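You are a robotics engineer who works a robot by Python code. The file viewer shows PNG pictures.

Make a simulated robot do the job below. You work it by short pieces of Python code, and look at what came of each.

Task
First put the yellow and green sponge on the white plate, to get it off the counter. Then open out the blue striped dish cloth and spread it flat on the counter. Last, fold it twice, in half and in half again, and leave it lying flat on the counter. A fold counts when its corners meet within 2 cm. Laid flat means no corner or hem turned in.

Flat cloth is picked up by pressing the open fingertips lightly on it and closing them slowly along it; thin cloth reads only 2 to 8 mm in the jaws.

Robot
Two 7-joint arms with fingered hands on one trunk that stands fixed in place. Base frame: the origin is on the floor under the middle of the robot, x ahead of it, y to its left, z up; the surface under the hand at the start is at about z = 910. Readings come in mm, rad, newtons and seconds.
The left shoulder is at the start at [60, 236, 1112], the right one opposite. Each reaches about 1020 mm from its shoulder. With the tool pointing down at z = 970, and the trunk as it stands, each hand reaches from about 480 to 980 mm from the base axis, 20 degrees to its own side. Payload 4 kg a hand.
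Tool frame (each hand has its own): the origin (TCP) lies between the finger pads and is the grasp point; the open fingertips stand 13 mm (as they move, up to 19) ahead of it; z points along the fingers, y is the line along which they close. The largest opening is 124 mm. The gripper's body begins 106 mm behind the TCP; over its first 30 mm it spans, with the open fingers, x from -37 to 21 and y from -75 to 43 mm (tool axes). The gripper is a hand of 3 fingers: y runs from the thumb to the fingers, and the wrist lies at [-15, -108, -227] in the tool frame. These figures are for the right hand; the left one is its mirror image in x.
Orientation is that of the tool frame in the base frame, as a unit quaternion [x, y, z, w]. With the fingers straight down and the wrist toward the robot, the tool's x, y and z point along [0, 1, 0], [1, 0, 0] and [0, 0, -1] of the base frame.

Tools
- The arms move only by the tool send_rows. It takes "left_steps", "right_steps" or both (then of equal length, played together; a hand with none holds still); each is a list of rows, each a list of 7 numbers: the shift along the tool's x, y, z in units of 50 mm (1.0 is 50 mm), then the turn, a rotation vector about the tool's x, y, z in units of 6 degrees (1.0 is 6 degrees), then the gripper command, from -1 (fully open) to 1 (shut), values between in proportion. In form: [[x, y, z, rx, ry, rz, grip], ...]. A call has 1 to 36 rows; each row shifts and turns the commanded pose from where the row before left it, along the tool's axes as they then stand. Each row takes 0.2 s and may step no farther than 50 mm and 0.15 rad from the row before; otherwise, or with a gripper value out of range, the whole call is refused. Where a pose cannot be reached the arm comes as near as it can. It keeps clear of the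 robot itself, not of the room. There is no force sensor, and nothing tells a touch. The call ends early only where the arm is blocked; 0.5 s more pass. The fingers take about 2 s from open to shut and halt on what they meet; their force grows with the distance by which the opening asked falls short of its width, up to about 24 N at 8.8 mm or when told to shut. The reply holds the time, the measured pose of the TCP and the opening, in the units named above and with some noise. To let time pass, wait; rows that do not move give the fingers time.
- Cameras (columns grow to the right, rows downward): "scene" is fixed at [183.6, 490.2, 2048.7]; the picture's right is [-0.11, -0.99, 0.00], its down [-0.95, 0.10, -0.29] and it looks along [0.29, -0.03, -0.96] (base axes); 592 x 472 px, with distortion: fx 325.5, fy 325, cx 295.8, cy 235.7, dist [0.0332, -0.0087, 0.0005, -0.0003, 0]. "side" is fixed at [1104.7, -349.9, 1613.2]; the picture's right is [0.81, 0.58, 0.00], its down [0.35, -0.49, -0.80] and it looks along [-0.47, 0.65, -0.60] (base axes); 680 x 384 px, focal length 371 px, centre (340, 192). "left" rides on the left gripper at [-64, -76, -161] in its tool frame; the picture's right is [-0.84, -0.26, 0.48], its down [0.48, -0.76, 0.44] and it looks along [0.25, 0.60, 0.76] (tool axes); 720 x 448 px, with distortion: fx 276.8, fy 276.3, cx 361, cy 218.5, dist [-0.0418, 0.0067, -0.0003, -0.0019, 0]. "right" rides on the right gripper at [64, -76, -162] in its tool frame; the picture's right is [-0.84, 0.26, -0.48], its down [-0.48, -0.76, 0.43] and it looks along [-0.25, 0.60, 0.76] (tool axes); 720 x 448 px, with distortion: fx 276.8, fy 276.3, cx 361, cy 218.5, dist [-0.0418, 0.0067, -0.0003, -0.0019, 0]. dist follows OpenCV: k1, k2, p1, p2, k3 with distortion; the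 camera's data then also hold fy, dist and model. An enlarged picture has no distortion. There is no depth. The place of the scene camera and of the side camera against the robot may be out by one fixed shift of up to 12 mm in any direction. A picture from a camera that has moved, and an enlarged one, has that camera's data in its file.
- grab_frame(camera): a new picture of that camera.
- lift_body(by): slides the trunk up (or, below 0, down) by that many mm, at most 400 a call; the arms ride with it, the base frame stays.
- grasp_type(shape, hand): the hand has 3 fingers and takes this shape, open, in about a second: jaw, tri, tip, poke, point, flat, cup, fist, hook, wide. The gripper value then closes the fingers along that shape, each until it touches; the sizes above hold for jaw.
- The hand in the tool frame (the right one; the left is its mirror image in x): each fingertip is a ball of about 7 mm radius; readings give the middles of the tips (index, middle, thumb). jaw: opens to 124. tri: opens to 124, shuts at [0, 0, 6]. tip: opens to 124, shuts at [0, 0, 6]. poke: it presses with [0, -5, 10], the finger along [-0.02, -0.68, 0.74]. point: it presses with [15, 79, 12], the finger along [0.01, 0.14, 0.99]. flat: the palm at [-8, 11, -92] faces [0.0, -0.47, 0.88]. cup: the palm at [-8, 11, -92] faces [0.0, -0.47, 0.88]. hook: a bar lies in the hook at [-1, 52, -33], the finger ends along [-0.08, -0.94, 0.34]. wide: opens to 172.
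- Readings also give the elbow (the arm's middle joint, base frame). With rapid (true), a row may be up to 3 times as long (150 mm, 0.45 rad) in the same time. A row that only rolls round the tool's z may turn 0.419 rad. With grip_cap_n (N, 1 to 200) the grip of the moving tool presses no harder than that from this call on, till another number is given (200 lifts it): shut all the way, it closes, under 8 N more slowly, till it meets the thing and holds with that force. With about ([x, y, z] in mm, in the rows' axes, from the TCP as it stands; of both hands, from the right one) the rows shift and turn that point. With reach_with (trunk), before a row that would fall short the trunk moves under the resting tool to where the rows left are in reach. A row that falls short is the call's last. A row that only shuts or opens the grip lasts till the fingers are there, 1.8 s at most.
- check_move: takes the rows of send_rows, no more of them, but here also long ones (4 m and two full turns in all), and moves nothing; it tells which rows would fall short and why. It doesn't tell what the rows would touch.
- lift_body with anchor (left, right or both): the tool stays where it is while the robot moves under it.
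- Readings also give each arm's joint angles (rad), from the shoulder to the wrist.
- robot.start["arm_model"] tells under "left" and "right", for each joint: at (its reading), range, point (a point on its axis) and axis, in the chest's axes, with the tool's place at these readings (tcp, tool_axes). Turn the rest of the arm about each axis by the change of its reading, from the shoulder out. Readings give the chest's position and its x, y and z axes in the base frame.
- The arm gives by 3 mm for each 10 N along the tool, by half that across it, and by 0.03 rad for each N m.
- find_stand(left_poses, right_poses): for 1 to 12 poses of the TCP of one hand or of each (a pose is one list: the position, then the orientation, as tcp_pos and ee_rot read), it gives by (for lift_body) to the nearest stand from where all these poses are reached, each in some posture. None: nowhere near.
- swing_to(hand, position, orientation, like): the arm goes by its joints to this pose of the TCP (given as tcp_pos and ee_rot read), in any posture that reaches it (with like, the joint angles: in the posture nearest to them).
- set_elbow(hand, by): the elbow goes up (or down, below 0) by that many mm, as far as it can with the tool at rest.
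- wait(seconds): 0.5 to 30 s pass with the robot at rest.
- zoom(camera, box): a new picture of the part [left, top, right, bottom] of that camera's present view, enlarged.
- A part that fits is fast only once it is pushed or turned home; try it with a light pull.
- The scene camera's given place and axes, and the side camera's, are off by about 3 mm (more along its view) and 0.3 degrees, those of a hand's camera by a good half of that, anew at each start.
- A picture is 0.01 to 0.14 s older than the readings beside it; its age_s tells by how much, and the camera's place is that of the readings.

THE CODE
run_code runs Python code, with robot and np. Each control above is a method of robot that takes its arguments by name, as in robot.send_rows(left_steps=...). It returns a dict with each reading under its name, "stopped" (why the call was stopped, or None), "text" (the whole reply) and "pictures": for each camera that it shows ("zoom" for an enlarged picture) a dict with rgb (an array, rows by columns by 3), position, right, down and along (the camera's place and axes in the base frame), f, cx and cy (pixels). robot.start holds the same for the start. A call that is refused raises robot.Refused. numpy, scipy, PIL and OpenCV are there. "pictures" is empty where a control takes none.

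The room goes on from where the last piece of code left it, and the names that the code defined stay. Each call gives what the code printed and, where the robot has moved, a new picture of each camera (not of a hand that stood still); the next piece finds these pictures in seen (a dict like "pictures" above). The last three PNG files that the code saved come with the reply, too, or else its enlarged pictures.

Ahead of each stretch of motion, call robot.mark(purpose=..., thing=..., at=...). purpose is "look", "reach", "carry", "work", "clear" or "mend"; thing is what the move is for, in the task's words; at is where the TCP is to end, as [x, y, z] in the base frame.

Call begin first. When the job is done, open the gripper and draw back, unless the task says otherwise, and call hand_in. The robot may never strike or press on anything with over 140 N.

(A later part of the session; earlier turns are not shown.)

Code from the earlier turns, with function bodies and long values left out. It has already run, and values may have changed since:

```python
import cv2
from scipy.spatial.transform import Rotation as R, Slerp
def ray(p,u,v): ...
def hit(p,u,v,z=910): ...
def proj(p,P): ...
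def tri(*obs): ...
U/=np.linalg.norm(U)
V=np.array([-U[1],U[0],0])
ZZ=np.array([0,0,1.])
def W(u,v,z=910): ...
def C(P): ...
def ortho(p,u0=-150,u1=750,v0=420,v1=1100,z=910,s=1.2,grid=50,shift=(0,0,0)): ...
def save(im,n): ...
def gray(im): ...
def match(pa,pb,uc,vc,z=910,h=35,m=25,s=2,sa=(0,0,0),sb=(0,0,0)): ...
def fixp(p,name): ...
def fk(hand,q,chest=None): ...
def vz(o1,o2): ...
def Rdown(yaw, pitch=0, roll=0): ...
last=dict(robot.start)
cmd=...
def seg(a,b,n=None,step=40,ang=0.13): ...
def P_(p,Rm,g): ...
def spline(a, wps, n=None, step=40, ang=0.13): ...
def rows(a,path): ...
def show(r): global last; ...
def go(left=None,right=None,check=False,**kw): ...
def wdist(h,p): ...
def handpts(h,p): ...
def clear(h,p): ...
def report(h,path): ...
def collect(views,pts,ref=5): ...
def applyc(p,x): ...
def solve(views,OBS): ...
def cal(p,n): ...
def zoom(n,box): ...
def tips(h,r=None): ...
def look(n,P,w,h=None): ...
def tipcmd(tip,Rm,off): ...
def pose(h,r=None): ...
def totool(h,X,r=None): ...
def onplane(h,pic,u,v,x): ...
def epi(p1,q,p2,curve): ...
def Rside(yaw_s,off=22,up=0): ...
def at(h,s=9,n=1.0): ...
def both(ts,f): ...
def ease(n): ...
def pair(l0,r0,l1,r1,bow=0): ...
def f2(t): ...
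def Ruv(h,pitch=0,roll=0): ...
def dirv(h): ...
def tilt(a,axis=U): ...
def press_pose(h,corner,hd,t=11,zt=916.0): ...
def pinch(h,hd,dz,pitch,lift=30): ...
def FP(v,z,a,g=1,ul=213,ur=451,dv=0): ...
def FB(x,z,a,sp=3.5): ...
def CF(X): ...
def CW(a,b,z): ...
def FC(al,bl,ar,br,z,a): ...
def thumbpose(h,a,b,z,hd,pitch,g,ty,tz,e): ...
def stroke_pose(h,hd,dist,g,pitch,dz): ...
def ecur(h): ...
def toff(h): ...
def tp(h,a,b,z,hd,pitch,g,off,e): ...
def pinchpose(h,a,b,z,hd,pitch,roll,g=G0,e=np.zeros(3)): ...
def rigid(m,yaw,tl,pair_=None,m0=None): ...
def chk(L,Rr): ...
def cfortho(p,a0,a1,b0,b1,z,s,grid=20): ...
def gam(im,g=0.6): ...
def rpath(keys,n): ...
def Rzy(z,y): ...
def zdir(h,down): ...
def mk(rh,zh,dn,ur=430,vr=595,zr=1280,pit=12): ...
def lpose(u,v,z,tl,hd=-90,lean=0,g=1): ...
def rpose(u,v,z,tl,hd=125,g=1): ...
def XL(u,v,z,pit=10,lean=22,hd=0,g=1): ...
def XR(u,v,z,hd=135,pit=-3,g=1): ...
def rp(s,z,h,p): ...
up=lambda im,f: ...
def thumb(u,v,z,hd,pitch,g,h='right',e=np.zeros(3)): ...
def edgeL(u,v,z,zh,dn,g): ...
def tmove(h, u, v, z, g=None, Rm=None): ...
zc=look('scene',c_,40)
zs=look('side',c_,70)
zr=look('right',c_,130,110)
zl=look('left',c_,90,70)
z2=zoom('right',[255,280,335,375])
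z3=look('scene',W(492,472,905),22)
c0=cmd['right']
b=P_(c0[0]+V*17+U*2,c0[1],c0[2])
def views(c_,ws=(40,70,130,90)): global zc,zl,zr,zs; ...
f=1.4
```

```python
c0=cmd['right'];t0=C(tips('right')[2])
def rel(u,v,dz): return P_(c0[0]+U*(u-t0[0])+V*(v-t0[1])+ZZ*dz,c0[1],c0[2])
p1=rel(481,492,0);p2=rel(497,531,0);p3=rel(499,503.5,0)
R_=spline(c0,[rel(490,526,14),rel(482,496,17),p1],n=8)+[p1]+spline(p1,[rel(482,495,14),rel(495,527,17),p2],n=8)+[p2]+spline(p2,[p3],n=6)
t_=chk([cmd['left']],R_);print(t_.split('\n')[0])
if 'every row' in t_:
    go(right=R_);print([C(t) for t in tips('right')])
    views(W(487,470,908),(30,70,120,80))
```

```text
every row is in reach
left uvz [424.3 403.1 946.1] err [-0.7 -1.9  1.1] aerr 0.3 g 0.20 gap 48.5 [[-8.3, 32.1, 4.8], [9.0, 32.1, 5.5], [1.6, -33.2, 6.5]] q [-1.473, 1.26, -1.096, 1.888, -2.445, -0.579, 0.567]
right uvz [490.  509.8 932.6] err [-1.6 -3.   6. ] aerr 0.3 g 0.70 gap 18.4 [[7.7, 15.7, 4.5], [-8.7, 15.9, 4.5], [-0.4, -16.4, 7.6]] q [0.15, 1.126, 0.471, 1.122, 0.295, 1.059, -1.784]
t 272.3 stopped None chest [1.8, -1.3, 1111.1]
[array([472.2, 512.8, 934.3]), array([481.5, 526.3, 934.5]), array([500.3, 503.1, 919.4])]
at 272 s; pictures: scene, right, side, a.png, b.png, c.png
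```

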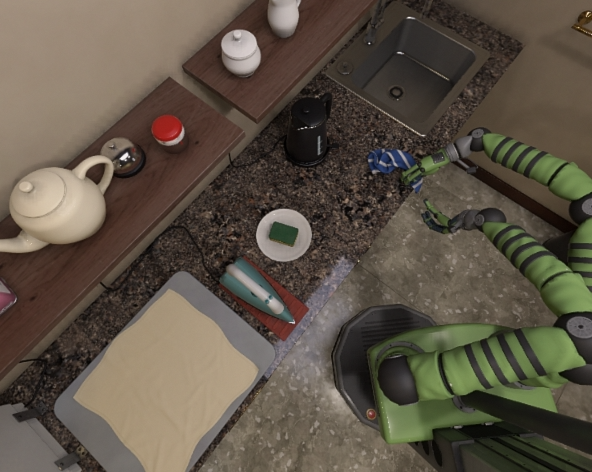

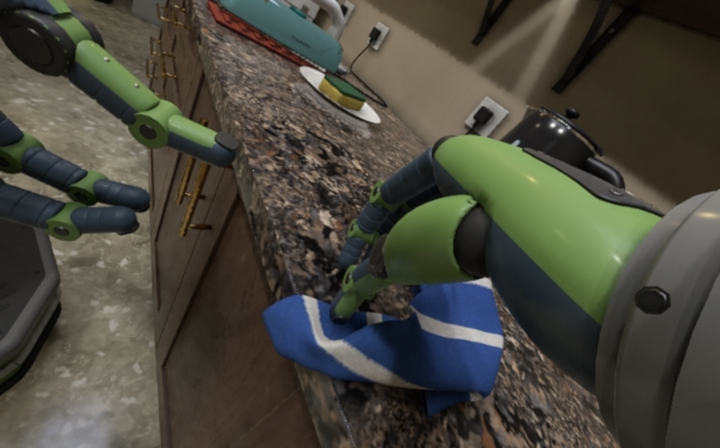

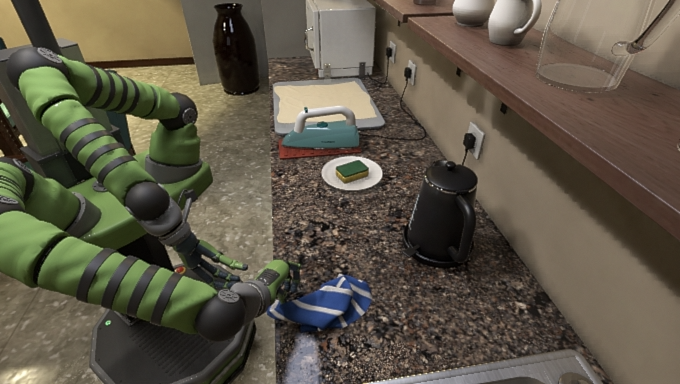

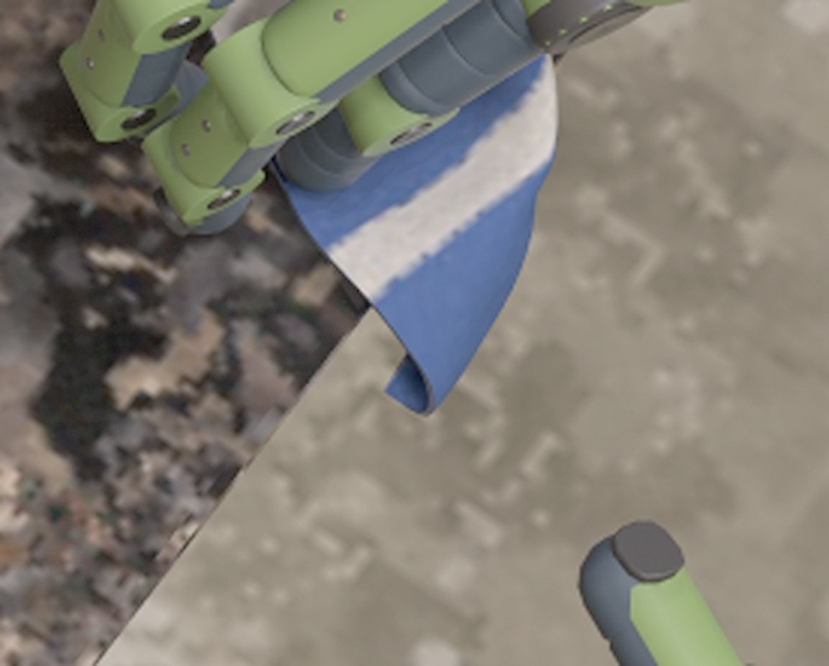

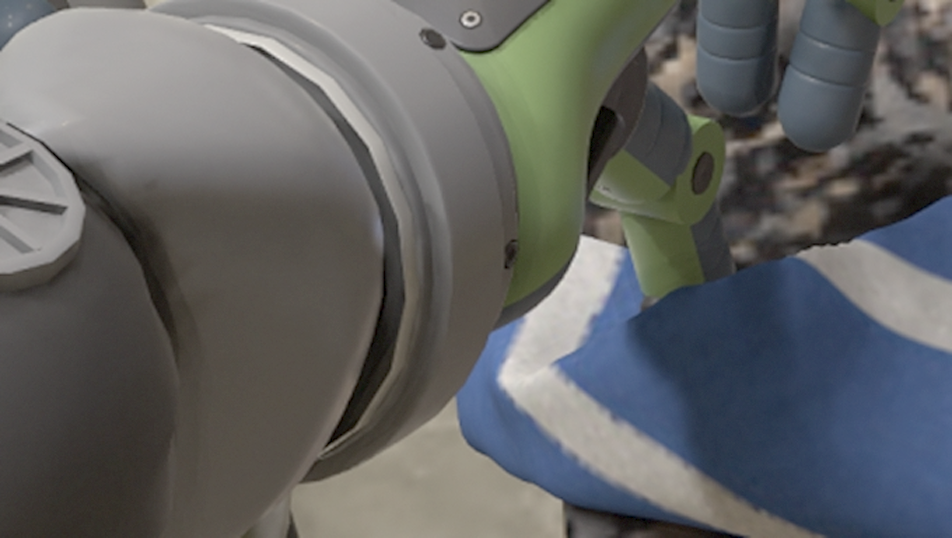

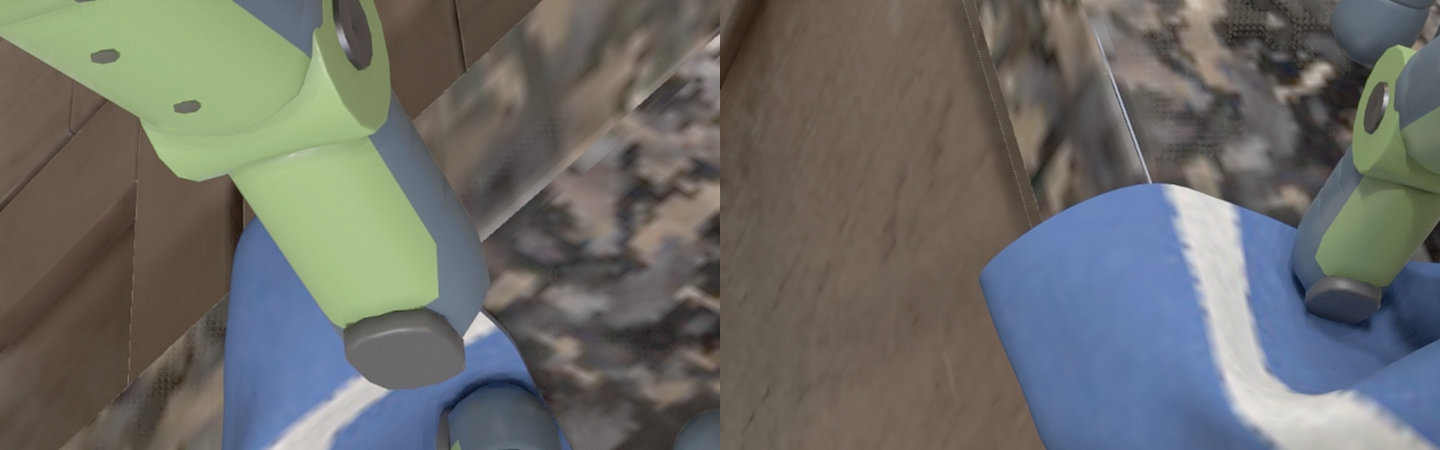

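```python
c0=cmd['right'];t0=C(tips('right')[2]);l0=cmd['left']
p1=rel(501,523,0);p2=rel(492,488.7,0)
R_=spline(c0,[p1],n=4)+spline(p1,[rel(500,519,14),rel(493,492,16),p2],n=8)
def fingL(u,v,z,zh=88,dn=0,g=0.2):
    Rm=Rzy(zdir(zh,dn),-ZZ+0.01*dirv(zh+180));o=np.array([0.3,(1-g)*31+7.3,5.2]);return P_(W(u,v,z)-Rm@o-ecur('left'),Rm,g)
for dn,g in[(0,0.2),(0,-0.2),(-10,0.2)]:
  for vv,zz in[(473.5,905),(474,920),(477,922)]:
    a=fingL(486,462,880,88,dn,g);b=fingL(488,473.5,888,88,dn,g);c=fingL(488,vv,zz,88,dn,g)
    L_=spline(l0,[a,b],n=12)+seg(b,c,n=4)
    print(dn,g,vv,zz,chk(L_,R_).split('\nleft fingertips')[0])
```

```text
0 0.2 473.5 905 left hand would fall short: row 9, 10, 11 (row 9: the arm would meet the other arm; short by 7.0 mm and 0.035 rad; another posture of the arm reaches the last pose; with reach_with the robot looks for a place from which the rows are in reach)
0 0.2 474 920 left hand would fall short: row 9, 10, 11 (row 9: the arm would meet the other arm; short by 7.0 mm and 0.035 rad; another posture of the arm reaches the last pose; with reach_with the robot looks for a place from which the rows are in reach)
0 0.2 477 922 left hand would fall short: row 9, 10, 11 (row 9: the arm would meet the other arm; short by 7.0 mm and 0.035 rad; another posture of the arm reaches the last pose; with reach_with the robot looks for a place from which the rows are in reach)
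0 -0.2 473.5 905 left hand would fall short: row 10, 11 (row 10: the arm would meet the other arm; short by 8.0 mm and 0.052 rad; another posture of the arm reaches the last pose; with reach_with the robot looks for a place from which the rows are in reach)
0 -0.2 474 920 left hand would fall short: row 10, 11 (row 10: the arm would meet the other arm; short by 8.0 mm and 0.052 rad; another posture of the arm reaches the last pose; with reach_with the robot looks for a place from which the rows are in reach)
0 -0.2 477 922 left hand would fall short: row 10, 11 (row 10: the arm would meet the other arm; short by 8.0 mm and 0.052 rad; another posture of the arm reaches the last pose; with reach_with the robot looks for a place from which the rows are in reach)
-10 0.2 473.5 905 left hand would fall short: row 7, 8, 9, 10, 11 (row 7: the arm would meet the other arm; short by 10.0 mm and 0.07 rad; another posture of the arm reaches the last pose; with reach_with the robot looks for a place from which the rows are in reach)
-10 0.2 474 920 left hand would fall short: row 7, 8, 9, 10, 11 (row 7: the arm would meet the other arm; short by 10.0 mm and 0.07 rad; another posture of the arm reaches the last pose; with reach_with the robot looks for a place from which the rows are in reach)
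-10 0.2 477 922 left hand would fall short: row 7, 8, 9, 10, 11 (row 7: the arm would meet the other arm; short by 10.0 mm and 0.07 rad; another posture of the arm reaches the last pose; with reach_with the robot looks for a place from which the rows are in reach)
at 272 s; pictures: scene, side
```

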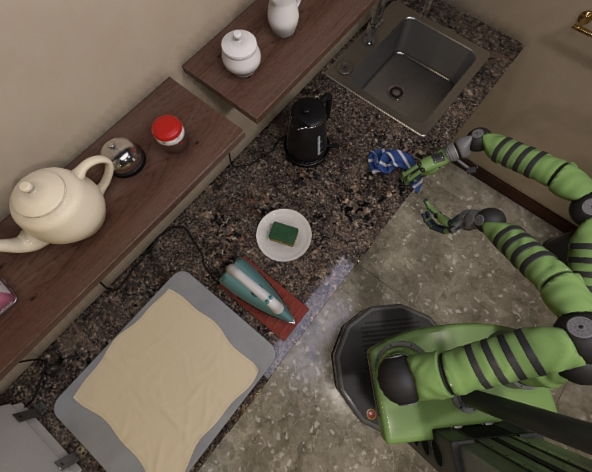

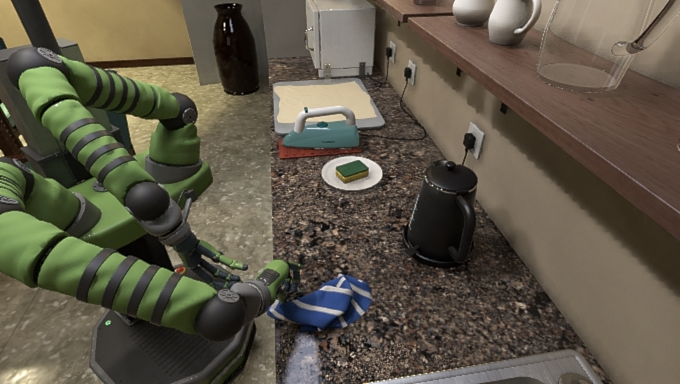

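```python
for zh,dn,g in[(78,5,0.2),(70,5,0.2),(70,0,0.2),(62,0,0.2)]:
    a=fingL(478,458,880,zh,dn,g);b=fingL(487,471.5,888,zh,dn,g);c=fingL(487,474,921,zh,dn,g)
    L_=spline(l0,[a,b],n=12)+seg(b,c,n=4)
    print(zh,dn,g,chk(L_,R_).split('\nleft fingertips')[0])
    print('  right at rest:',chk(L_,[c0]).split('\nleft fingertips')[0])
```

```text
78 5 0.2 every row is in reach
  right at rest: every row is in reach
70 5 0.2 every row is in reach
  right at rest: every row is in reach
70 0 0.2 every row is in reach
  right at rest: left hand would fall short: row 11 (row 11: the arm would meet the other arm; short by 9.0 mm and 0.017 rad; another posture of the arm reaches the last pose; with reach_with the robot looks for a place from which the rows are in reach)
62 0 0.2 every row is in reach
  right at rest: every row is in reach
at 272 s; pictures: scene, side
```

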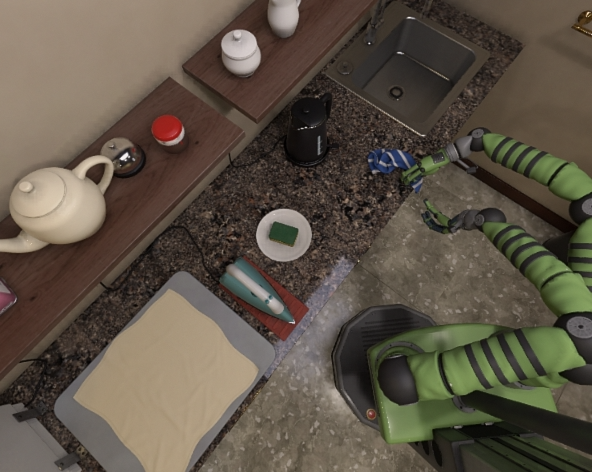

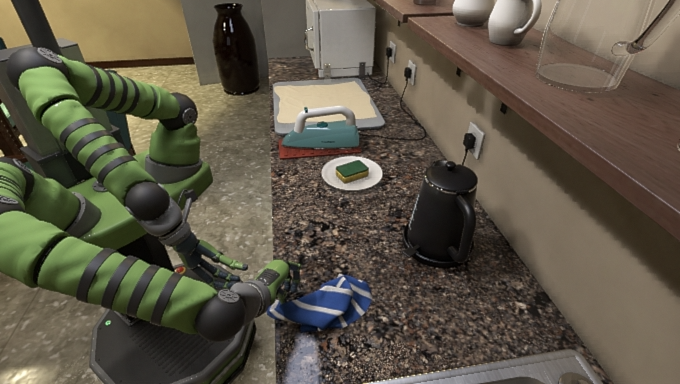

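```python
a=fingL(482,462,882,78,5,0.2)
L_=spline(l0,[fingL(450,425,890,74,15,0.2),a],n=12)
R_=spline(c0,[p1],n=4)+spline(p1,[rel(500,519,14),rel(493,492,16),p2],n=8)
t_=chk(L_,R_);print(t_.split('\n')[0])
if 'every row' in t_:
    robot.mark(purpose='mend',thing='blue striped dish cloth (bend the curled corner straight)',at=[float(x) for x in a[0]])
    go(left=L_,right=R_);print([C(t) for t in tips('right')],[C(t) for t in tips('left')])
    views(W(487,475,905),(30,70,150,150))
```

```text
every row is in reach
left uvz [480.6 460.6 914.1] err [-1.3 -1.1  0.8] aerr 0.3 g 0.20 gap 48.5 [[-8.3, 32.1, 4.8], [9.0, 32.1, 5.5], [1.6, -33.2, 6.5]] q [-1.435, 1.66, -1.166, 1.649, -2.658, -0.471, 1.105]
right uvz [481.  495.8 931. ] err [-2.3 -2.6  4.4] aerr 0.3 g 0.70 gap 17.6 [[7.7, 15.7, 4.5], [-8.7, 15.9, 4.5], [-0.4, -16.4, 7.6]] q [0.176, 1.084, 0.483, 1.216, 0.3, 1.016, -1.799]
t 275.9 stopped None chest [1.8, -1.7, 1111.4]
[array([463.3, 498.9, 932.7]), array([472.6, 512.4, 932.8]), array([491.4, 489.1, 917.8])] [array([472.8, 464.3, 881.7]), array([489.9, 461.4, 881.6]), array([484.2, 469.3, 946.6])]
at 276 s; pictures: scene, right, left, side, a.png, b.png, c.png
```

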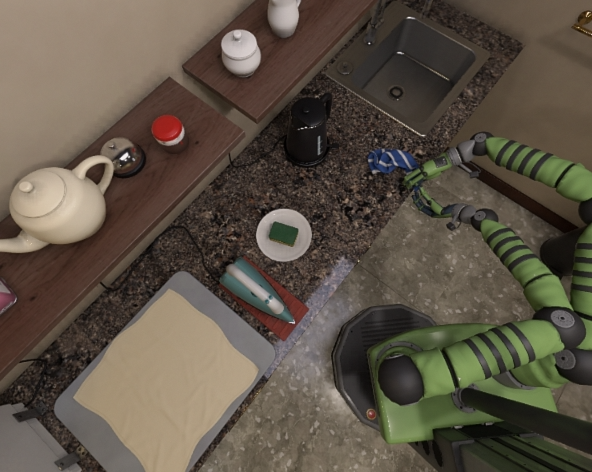

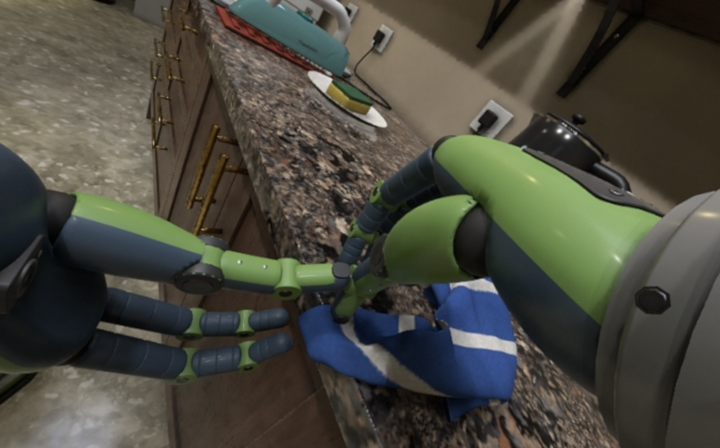

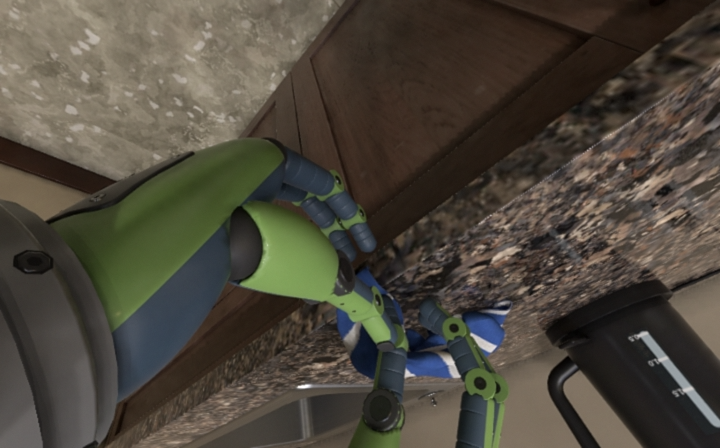

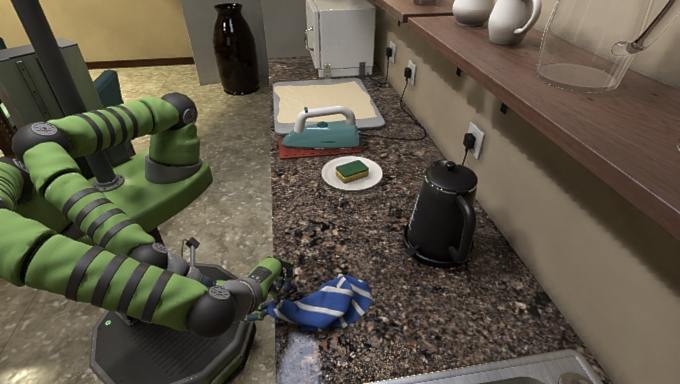

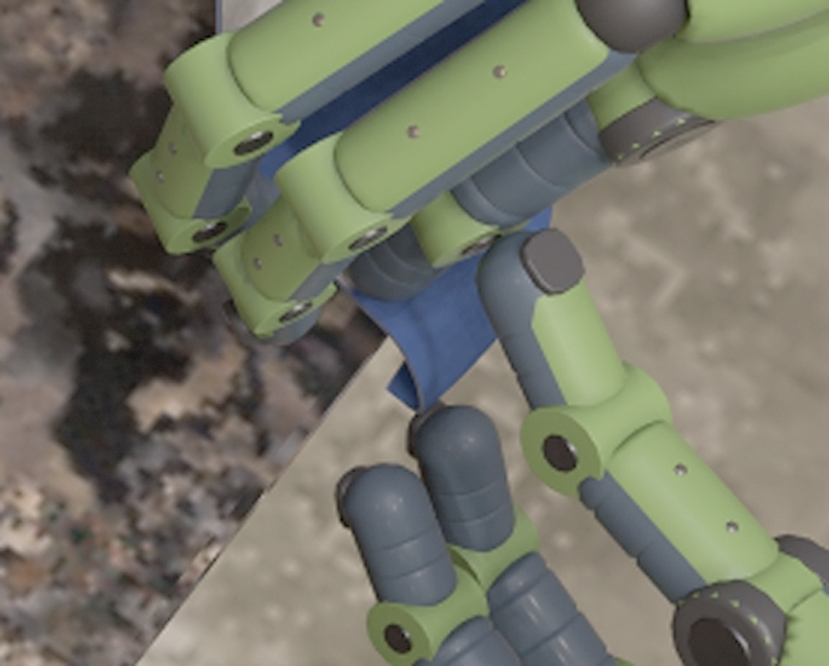

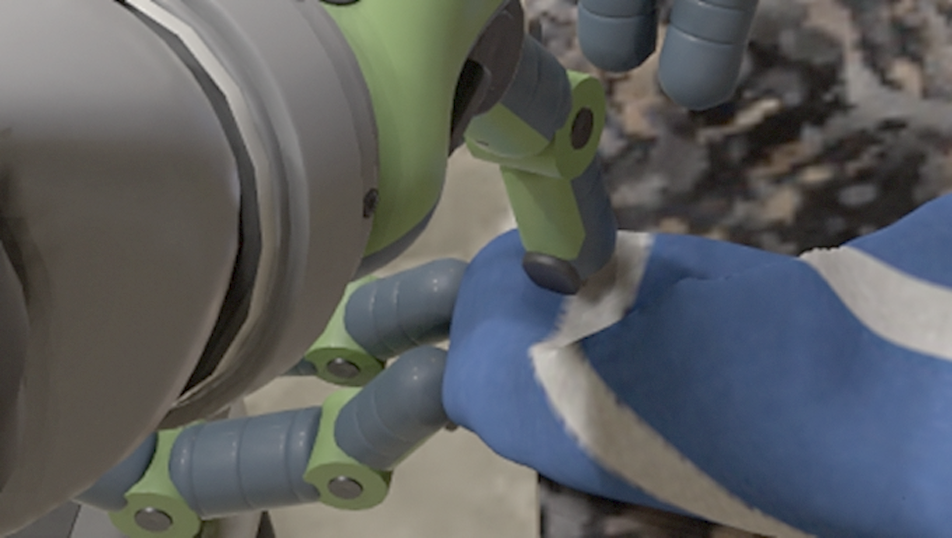

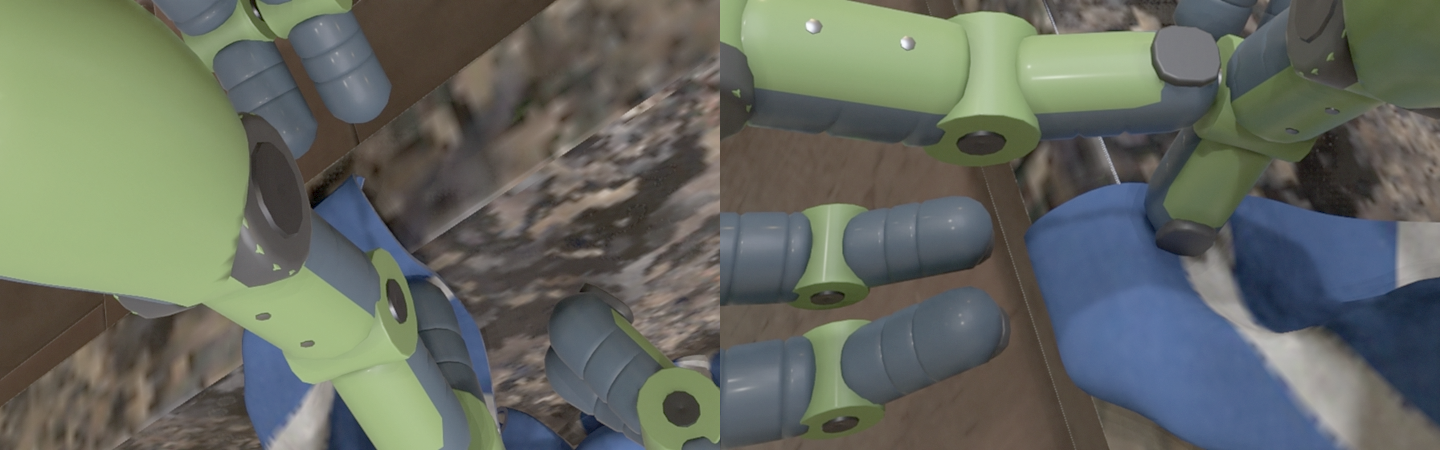

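```python
c0=cmd['right'];t0=C(tips('right')[2])
p1=rel(489,514,0);p2=rel(489,489,0)
R_=spline(c0,[p1],n=5)+spline(p1,[rel(489,511,13),rel(489,492,14),p2],n=7)
t_=chk([cmd['left']],R_);print(t_.split('\n')[0])
if 'every row' in t_:
    go(right=R_);print([C(t) for t in tips('right')],[C(t) for t in tips('left')])
    views(W(485,478,907),(30,70,130,130))
```

```text
every row is in reach
left uvz [480.6 460.4 914.2] err [-1.3 -1.2  0.9] aerr 0.3 g 0.20 gap 48.2 [[-8.3, 32.1, 4.8], [9.0, 32.1, 5.5], [-0.7, -31.5, 7.0]] q [-1.435, 1.662, -1.166, 1.651, -2.656, -0.468, 1.105]
right uvz [478.6 494.1 931.5] err [-2.3 -4.2  4.9] aerr 0.2 g 0.70 gap 17.6 [[7.7, 15.7, 4.5], [-8.7, 15.9, 4.5], [-0.4, -15.8, 8.3]] q [0.209, 1.098, 0.546, 1.229, 0.236, 0.998, -1.763]
t 278.8 stopped None chest [1.9, -1.7, 1112.0]
[array([460.9, 497.1, 933.2]), array([470.2, 510.7, 933.3]), array([488.3, 487.9, 917.9])] [array([472.9, 464.2, 881.8]), array([489.9, 461.3, 881.7]), array([482. , 469.9, 945. ])]
at 279 s; pictures: scene, side, a.png, b.png, c.png
```

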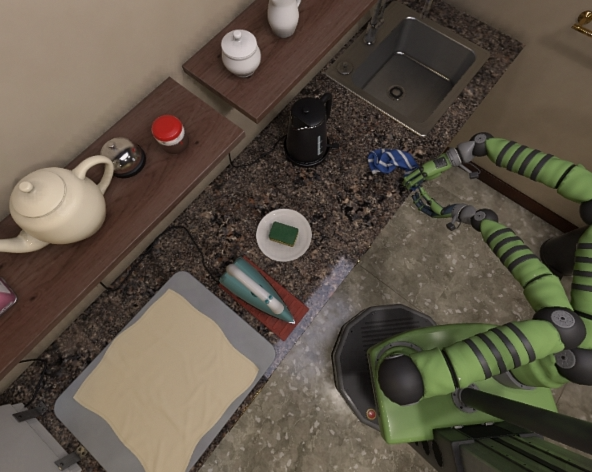

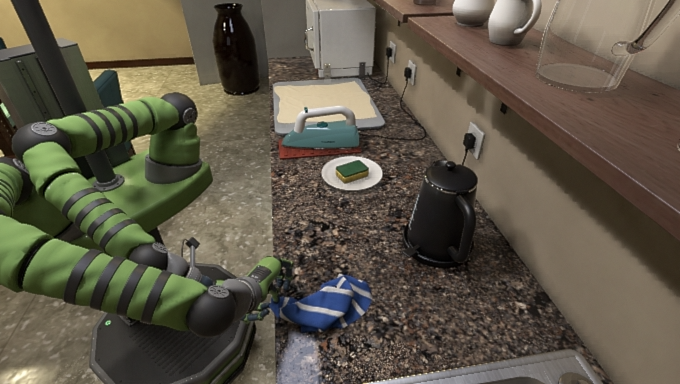

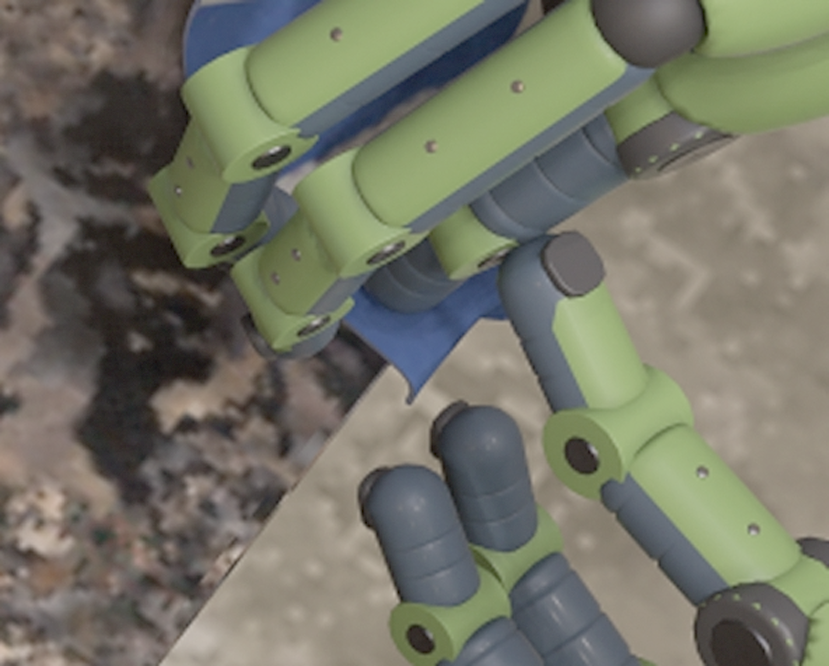

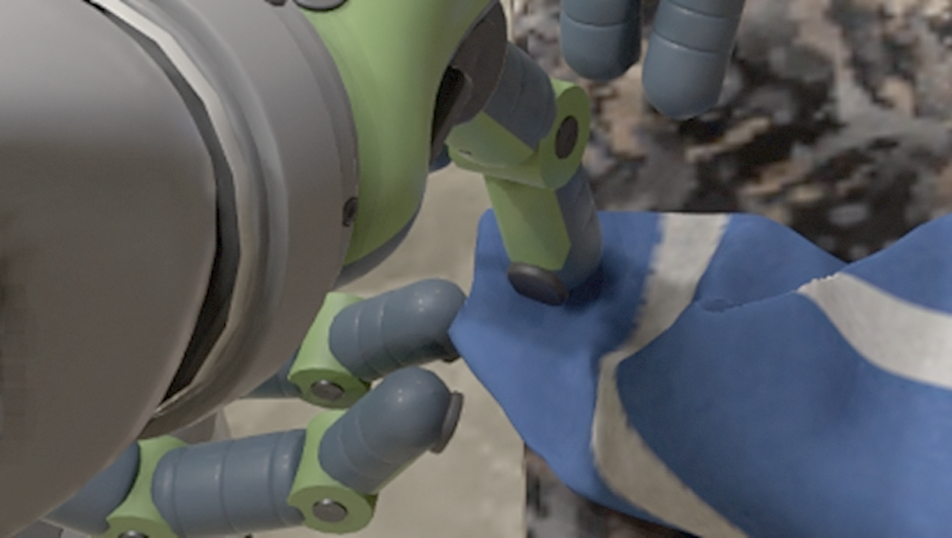

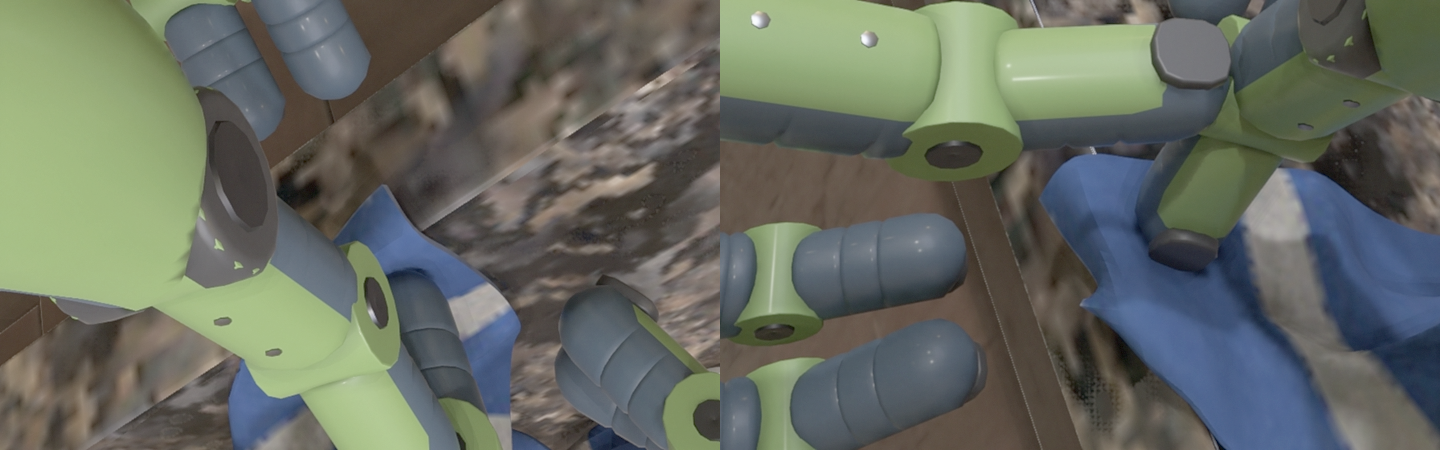

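```python
f=1.4
for n,o in dict(tip=((zc,410/f,403/f),(zr,320,198),(zl,384,185)),stripeF=((zr,557,168),(zl,490,283),(zs,665/f,214/f)),hemkink=((zc,480/f,320/f),(zr,377,286)),hem2=((zr,360,305),(zs,447/f,330/f))).items():
    X,e=tri(*o);print(n,C(X),e)
print('edge',C(hit(zc,385/f,367/f,910)),C(hit(zl,425,228,910)),C(hit(zr,375,153,910)),C(hit(zs,525/f,450/f,910)))
# fingertip positions as the cameras see them
for n,o in dict(f1=((zc,398/f,500/f),(zr,208,252),(zs,432/f,312/f)),f2=((zc,483/f,443/f),(zr,222,357),(zs,412/f,403/f))).items():
    X,e=tri(*o);print(n,C(X),e)
```

```text
tip [476.8 474.7 903.9] [1.1, 1.1, 1.3]
stripeF [483.6 510.  914.4] [3.3, 2.5, 2.2]
hemkink [494.6 474.2 907.9] [1.1, 1.1]
hem2 [497.  471.1 908.7] [0.4, 0.4]
edge [474.9 481.1 910. ] [477.5 485.7 910. ] [474.9 482.5 910. ] [522.4 483.7 910. ]
f1 [472.8 465.8 882.1] [0.5, 0.8, 0.4]
f2 [490.6 461.7 883. ] [1.7, 1.0, 0.8]
at 279 s; pictures: none, as the robot has not moved
```

```python
c0=cmd['right'];t0=C(tips('right')[2]);l0=cmd['left']
pr_=rel(488,484.8,0)
def fingL(u,v,z,zh=78,dn=5,g=0.2,roll=0):
    # pose that puts the left (−x) fingertip's middle at (u,v,z)
    Rm=Rzy(zdir(zh,dn),-ZZ+0.01*dirv(zh+180))@R.from_euler('z',roll,degrees=True).as_matrix()
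    o=np.array([-8.3,(1-g)*31+7.3,4.8]);return P_(W(u,v,z)-Rm@o-ecur('left'),Rm,g)
for roll in(-14,14):
    p=fingL(479,474,900,roll=roll);print(roll,[np.round(C(p[0]+ecur('left')+p[1]@np.array(o)),1) for o in last['left_fingertips']])
for roll in(-14,14):
  ws=[fingL(478,471,884,roll=roll),fingL(479,474.3,890,roll=roll),fingL(479,474,898,roll=roll),fingL(479,472,908,roll=roll),fingL(479,471.8,918,roll=roll),fingL(479,474,925,roll=roll)]
  L_=seg(l0,ws[0],n=4)+[ws[1]]*2+sum([seg(a,b,n=2) for a,b in zip(ws[1:],ws[2:])],[])
  print(roll,chk(L_,seg(c0,pr_,n=2)).split('\nleft fingertips')[0])
```

```text
-14 [array([479., 474., 900.]), array([495.6, 471.5, 904.1]), array([472.8, 483.2, 963.1])]
14 [array([479., 474., 900.]), array([495.5, 470.8, 895.8]), array([502.8, 476.5, 959.5])]
-14 every row is in reach
14 every row is in reach
at 279 s; pictures: scene, side
```

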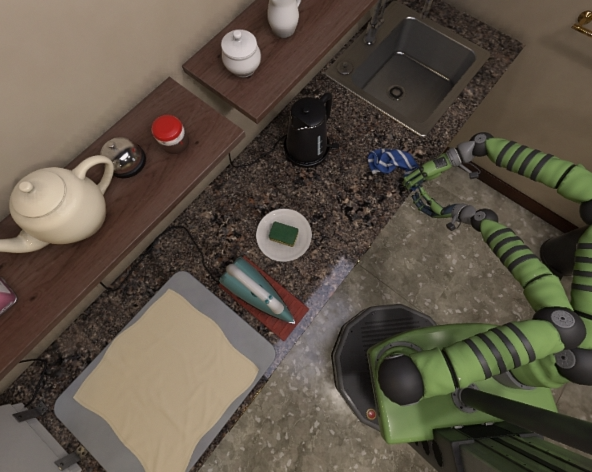

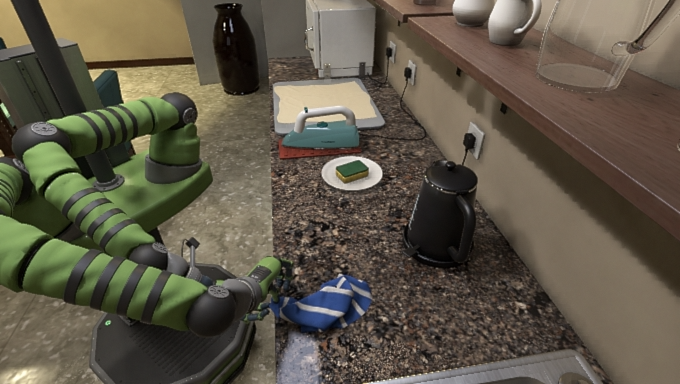

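```python
def intool(h,X): p,Rm=pose(h);return Rm.T@(X-p)
f=1.4
# right hand's joints, seen by the left camera and the scene camera (caps on the camera side)
zL=look('left',W(490,490,975),330,260);zC=look('scene',W(490,480,975),60);zS=look('side',W(490,470,960),130)
def chain(h,g):
    G=(1-g)*62;yf=G/2+7
    F=[(yf,5),(yf+17,-3-0.2*G),(yf+25-0.1*G,-22-0.3*G),(33,-80)]
    T=[(-yf,7.5),(-yf+13-0.05*G,-10),(-yf-2,-42),(-22,-85)]
    return [[(x,y,z) for y,z in F] for x in(-8.4,8.4)]+[[(0,y,z) for y,z in T]]
out=[]
for p in(zL,zC,zS):
    im=gam(p['rgb'],.7).copy()
    for h in('left','right'):
        P,Rm=pose(h)
        for ch in chain(h,cmd[h][2]):
            q=proj(p,P+np.array(ch)@Rm.T)
            for a,b in zip(q[:-1],q[1:]): cv2.line(im,tuple(a.astype(int)),tuple(b.astype(int)),(255,0,0),1)
            for a in q: cv2.circle(im,tuple(a.astype(int)),3,(255,255,0),-1)
    out.append(im)
for im,n in zip(out,'abc'): save(up(im,1.3),n+'.png')
```

```text
at 279 s; pictures: a.png, b.png, c.png
```

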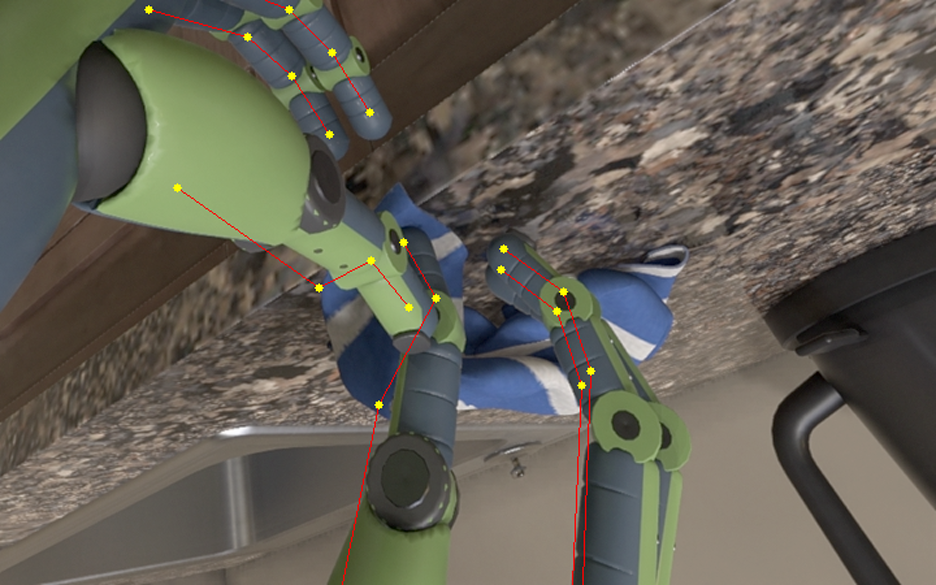

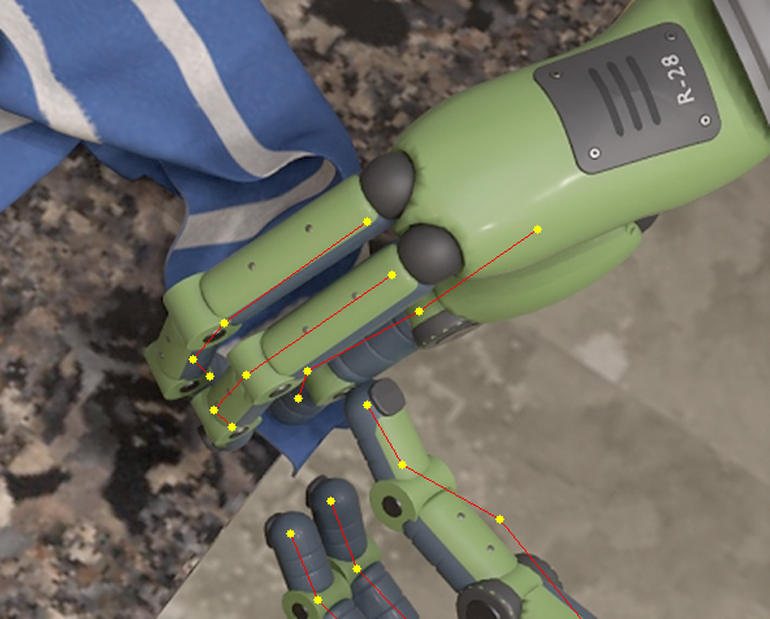

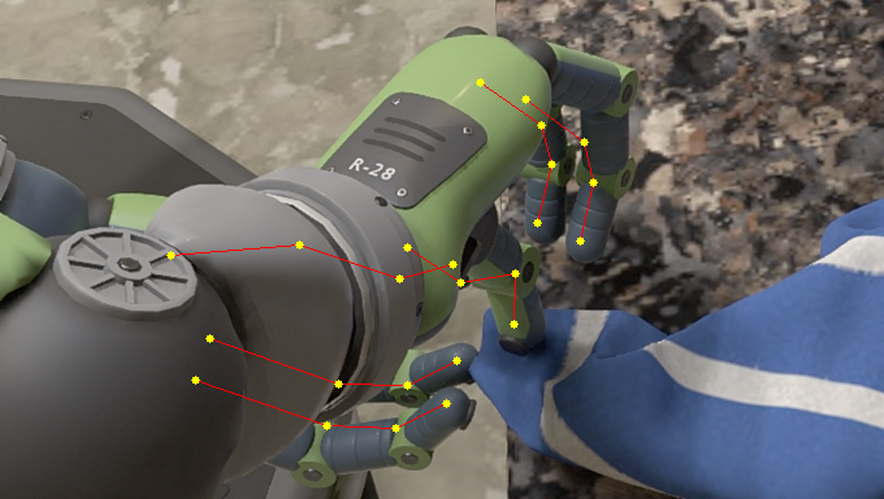

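```python
f=1.3
for n,o in dict(DIP=((zL,568/f,300/f),(zC,238/f,431/f)),PIP=((zL,626/f,425/f),(zC,281/f,387/f)),tIP=((zL,447/f,322/f),(zC,343/f,393/f)),tMCP=((zL,405/f,480/f),(zC,453/f,333/f)),MCP2=((zC,387/f,183/f),(zS,528/f,58/f))).items():
    X,e=tri(*o);print(n,np.round(intool('right',X),1),np.round(C(X)),e)
for n,o in dict(tIP=((zL,393/f,243/f),(zC,392/f,507/f)),tMCP=((zL,326/f,183/f),(zC,485/f,612/f)),DIP=((zL,360/f,55/f),(zC,299/f,611/f))).items():
    X,e=tri(*o);print('left',n,np.round(intool('left',X),1),np.round(C(X)),e)
```

```text
DIP [ 17.9  33.3 -12.2] [447. 495. 955.] [0.3, 0.3]
PIP [ 19.9  44.5 -41.7] [446. 492. 987.] [0.2, 0.2]
tIP [ 13.8  -0.1 -21.4] [477. 478. 951.] [0.5, 0.5]
tMCP [ 16.3  -7.  -59.5] [493. 464. 984.] [0.8, 0.8]
MCP2 [-10.6  41.  -96.9] [ 483.  504. 1037.] [0.3, 0.3]
left tIP [-11.6 -22.  -18. ] [466. 447. 938.] [0.9, 0.9]
left tMCP [-15.7 -19.8 -57.7] [454. 409. 939.] [0.2, 0.2]
left DIP [-18.3  42.2 -12.8] [459. 448. 873.] [0.9, 0.9]
at 279 s; pictures: none, as the robot has not moved
```

```python
def caps(h,p,e=None):
    G=(1-p[2])*62;yf=G/2+7;t=np.clip((G-18)/30,-0.6,1.5)
    DIP=(33.3+9*t,-12.2-0.6*t);PIP=(44.5+4*t,-41.7-1*t);tIP=(0-22*t,-21.4+3.4*t);tM=(-7-13*t,-59.5+2*t)
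    L=[]
    for x in(-9,9):
        ch=[(x*.93,yf,5),(x,*DIP),(x*1.1,*PIP),(x*1.15,41,-97)]
        L+=[(a,b,r) for a,b,r in zip(ch[:-1],ch[1:],(7,8,9))]+[((x-4,*DIP),(x+4,*DIP),8),((x-4,*PIP),(x+4,*PIP),9)]
    ch=[(0,-yf,7.5),(0,*tIP),(0,*tM),(0,-20,-110)]
    L+=[(a,b,r) for a,b,r in zip(ch[:-1],ch[1:],(7.3,9,18))]+[((-7,*tIP),(7,*tIP),9),((-6,*tM),(6,*tM),13),((0,30,-105),(0,-40,-150),28)]
    X=[];r_=[]
    for a,b,r in L:
        for s in np.linspace(0,1,7): X.append(np.array(a)*(1-s)+np.array(b)*s);r_.append(r)
    return p[0]+(0 if e is None else e)+np.array(X)@p[1].T,np.array(r_)
def gap2(pl_,pr__,skip_tips=False):
    A,ra=caps('left',pl_,ecur('left'));B,rb=caps('right',pr__,ecur('right'))
    D=np.linalg.norm(A[:,None]-B[None],axis=2)-ra[:,None]-rb[None]
    if skip_tips: D=D[70:]
    return D.min()
print('now',gap2(cmd['left'],cmd['right']))
for zh,dn,roll in[(78,5,-25),(75,-3,-22),(72,-6,-20),(70,-10,-15),(75,-3,-30)]:
    ws=[fingL(477,468,882,zh,dn,0.2,roll),fingL(479,474.2,888,zh,dn,0.2,roll),fingL(479,474,898,zh,dn,0.2,roll),fingL(479,472,908,zh,dn,0.2,roll),fingL(479,472,917,zh,dn,0.2,roll),fingL(479,475,923,zh,dn,0.2,roll)]
    L_=seg(l0,ws[0],n=5)+[ws[1]]*2+sum([seg(a,b,n=2) for a,b in zip(ws[1:],ws[2:])],[])
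    X,r=caps('left',ws[1],ecur('left'));X=np.array([C(x) for x in X]);m=X[:,2]-r<910
    print(zh,dn,roll,np.round([gap2(p,pr_,True) for p in L_]),'tips',np.round([gap2(p,pr_) for p in L_[-6:]],1),'face',np.round((482-X[m,1]-r[m]).min(),1),chk(L_,seg(c0,pr_,n=2)).split('\nleft fingertips')[0][:90])
```

```text
now -1.8404646379581182
78 5 -25 [-6. -5. -2.  2.  2. -1. -1.  0.  1.  2.  2.  2.  2.  0. -2.] tips [ 1.7  1.3  1.1  0.9 -0.2 -1.6] face 0.5 every row is in reach
75 -3 -22 [-5. -3. -0.  3.  7.  2.  2.  2.  4.  7. 10. 10.  9.  7.  5.] tips [ 4.1  3.1  1.9  0.9 -0.2 -1.5] face 0.6 left hand would fall short: row 5 (row 5: the arm would meet the other arm; short by 2.0 m
72 -6 -20 [-4. -2.  0.  3.  7.  1.  1.  2.  4.  7. 11. 13. 11. 10.  8.] tips [ 5.2  3.9  1.8  0.9 -0.2 -1.5] face 0.6 left hand would fall short: row 3, 4, 5 (row 3: the arm would meet the other arm; short by
70 -10 -15 [-3. -1.  1.  4.  7.  1.  1.  2.  4.  7. 11. 10. 10.  9.  9.] tips [ 6.6  3.9  1.8  0.9 -0.2 -1.5] face 0.6 left hand would fall short: row 3, 4, 5 (row 3: the arm would meet the other arm; short by
75 -3 -30 [-4. -1.  3.  8.  8.  2.  2.  1.  1.  4.  6.  5.  4.  2. -1.] tips [ 2.7  2.3  1.9  0.9 -0.2 -1.5] face 0.6 every row is in reach
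at 279 s; pictures: scene, side
```

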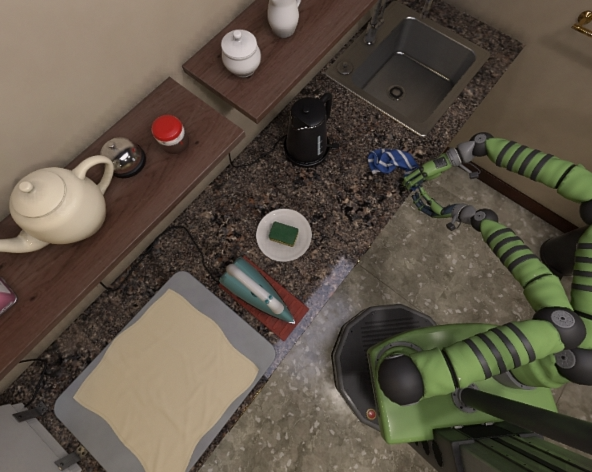

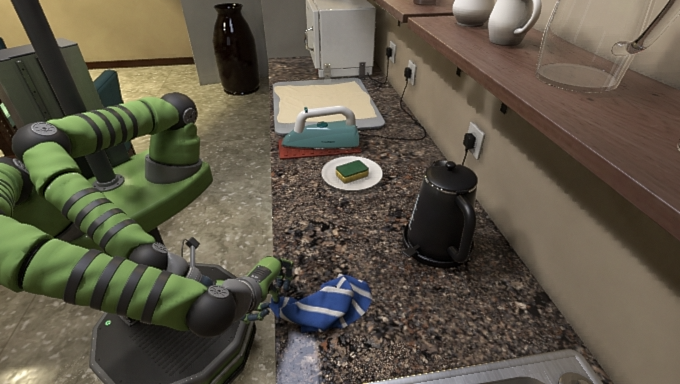

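```python
zh,dn,roll=74,-3,-26
ws=[fingL(477,467,882,zh,dn,0.2,roll),fingL(479,474.0,887,zh,dn,0.2,roll),fingL(479,474,898,zh,dn,0.2,roll),fingL(479,472.5,905,zh,dn,0.2,roll),fingL(479,472,917,zh,dn,0.2,roll),fingL(479,474.5,923,zh,dn,0.2,roll)]
L_=seg(l0,ws[0],n=5)+[ws[1]]*2+seg(ws[1],ws[2],n=3)+seg(ws[2],ws[3],n=2)
R_=[c0]*3+seg(c0,pr_,n=2)
print(np.round([gap2(p,R_[min(i,4)],True) for i,p in enumerate(L_)]))
t_=chk(L_,R_);print(t_.split('\nleft fingertips')[0])
if 'every row' in t_:
    go(left=L_,right=R_);print([C(t) for t in tips('right')],[C(t) for t in tips('left')])
    views(W(485,475,910),(30,70,130,130))
```

```text
[-2.  0.  4.  7.  9.  4.  4.  4.  4.  4.  6.  7.]
every row is in reach
left uvz [473.3 467.2 937.6] err [ 1.1 -2.1  1.3] aerr 0.4 g 0.20 gap 49.9 [[-8.3, 31.3, 5.2], [8.3, 34.3, 4.3], [0.2, -33.1, 6.1]] q [-1.457, 1.531, -1.049, 1.916, -2.388, 0.141, 1.059]
right uvz [477.1 492.  931.7] err [-3.5 -3.2  5.1] aerr 0.3 g 0.70 gap 18.4 [[7.7, 15.7, 4.5], [-8.7, 15.9, 4.5], [-0.5, -16.6, 8.6]] q [0.213, 1.087, 0.548, 1.243, 0.236, 0.995, -1.765]
t 281.8 stopped None chest [2.5, -0.8, 1110.4]
[array([459.4, 495. , 933.4]), array([468.6, 508.5, 933.5]), array([487.4, 485.5, 917.5])] [array([481.2, 472.2, 906.2]), array([496.5, 466.5, 910.7]), array([460.8, 475.4, 967.8])]
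at 282 s; pictures: scene, left, side, a.png, b.png, c.png
```

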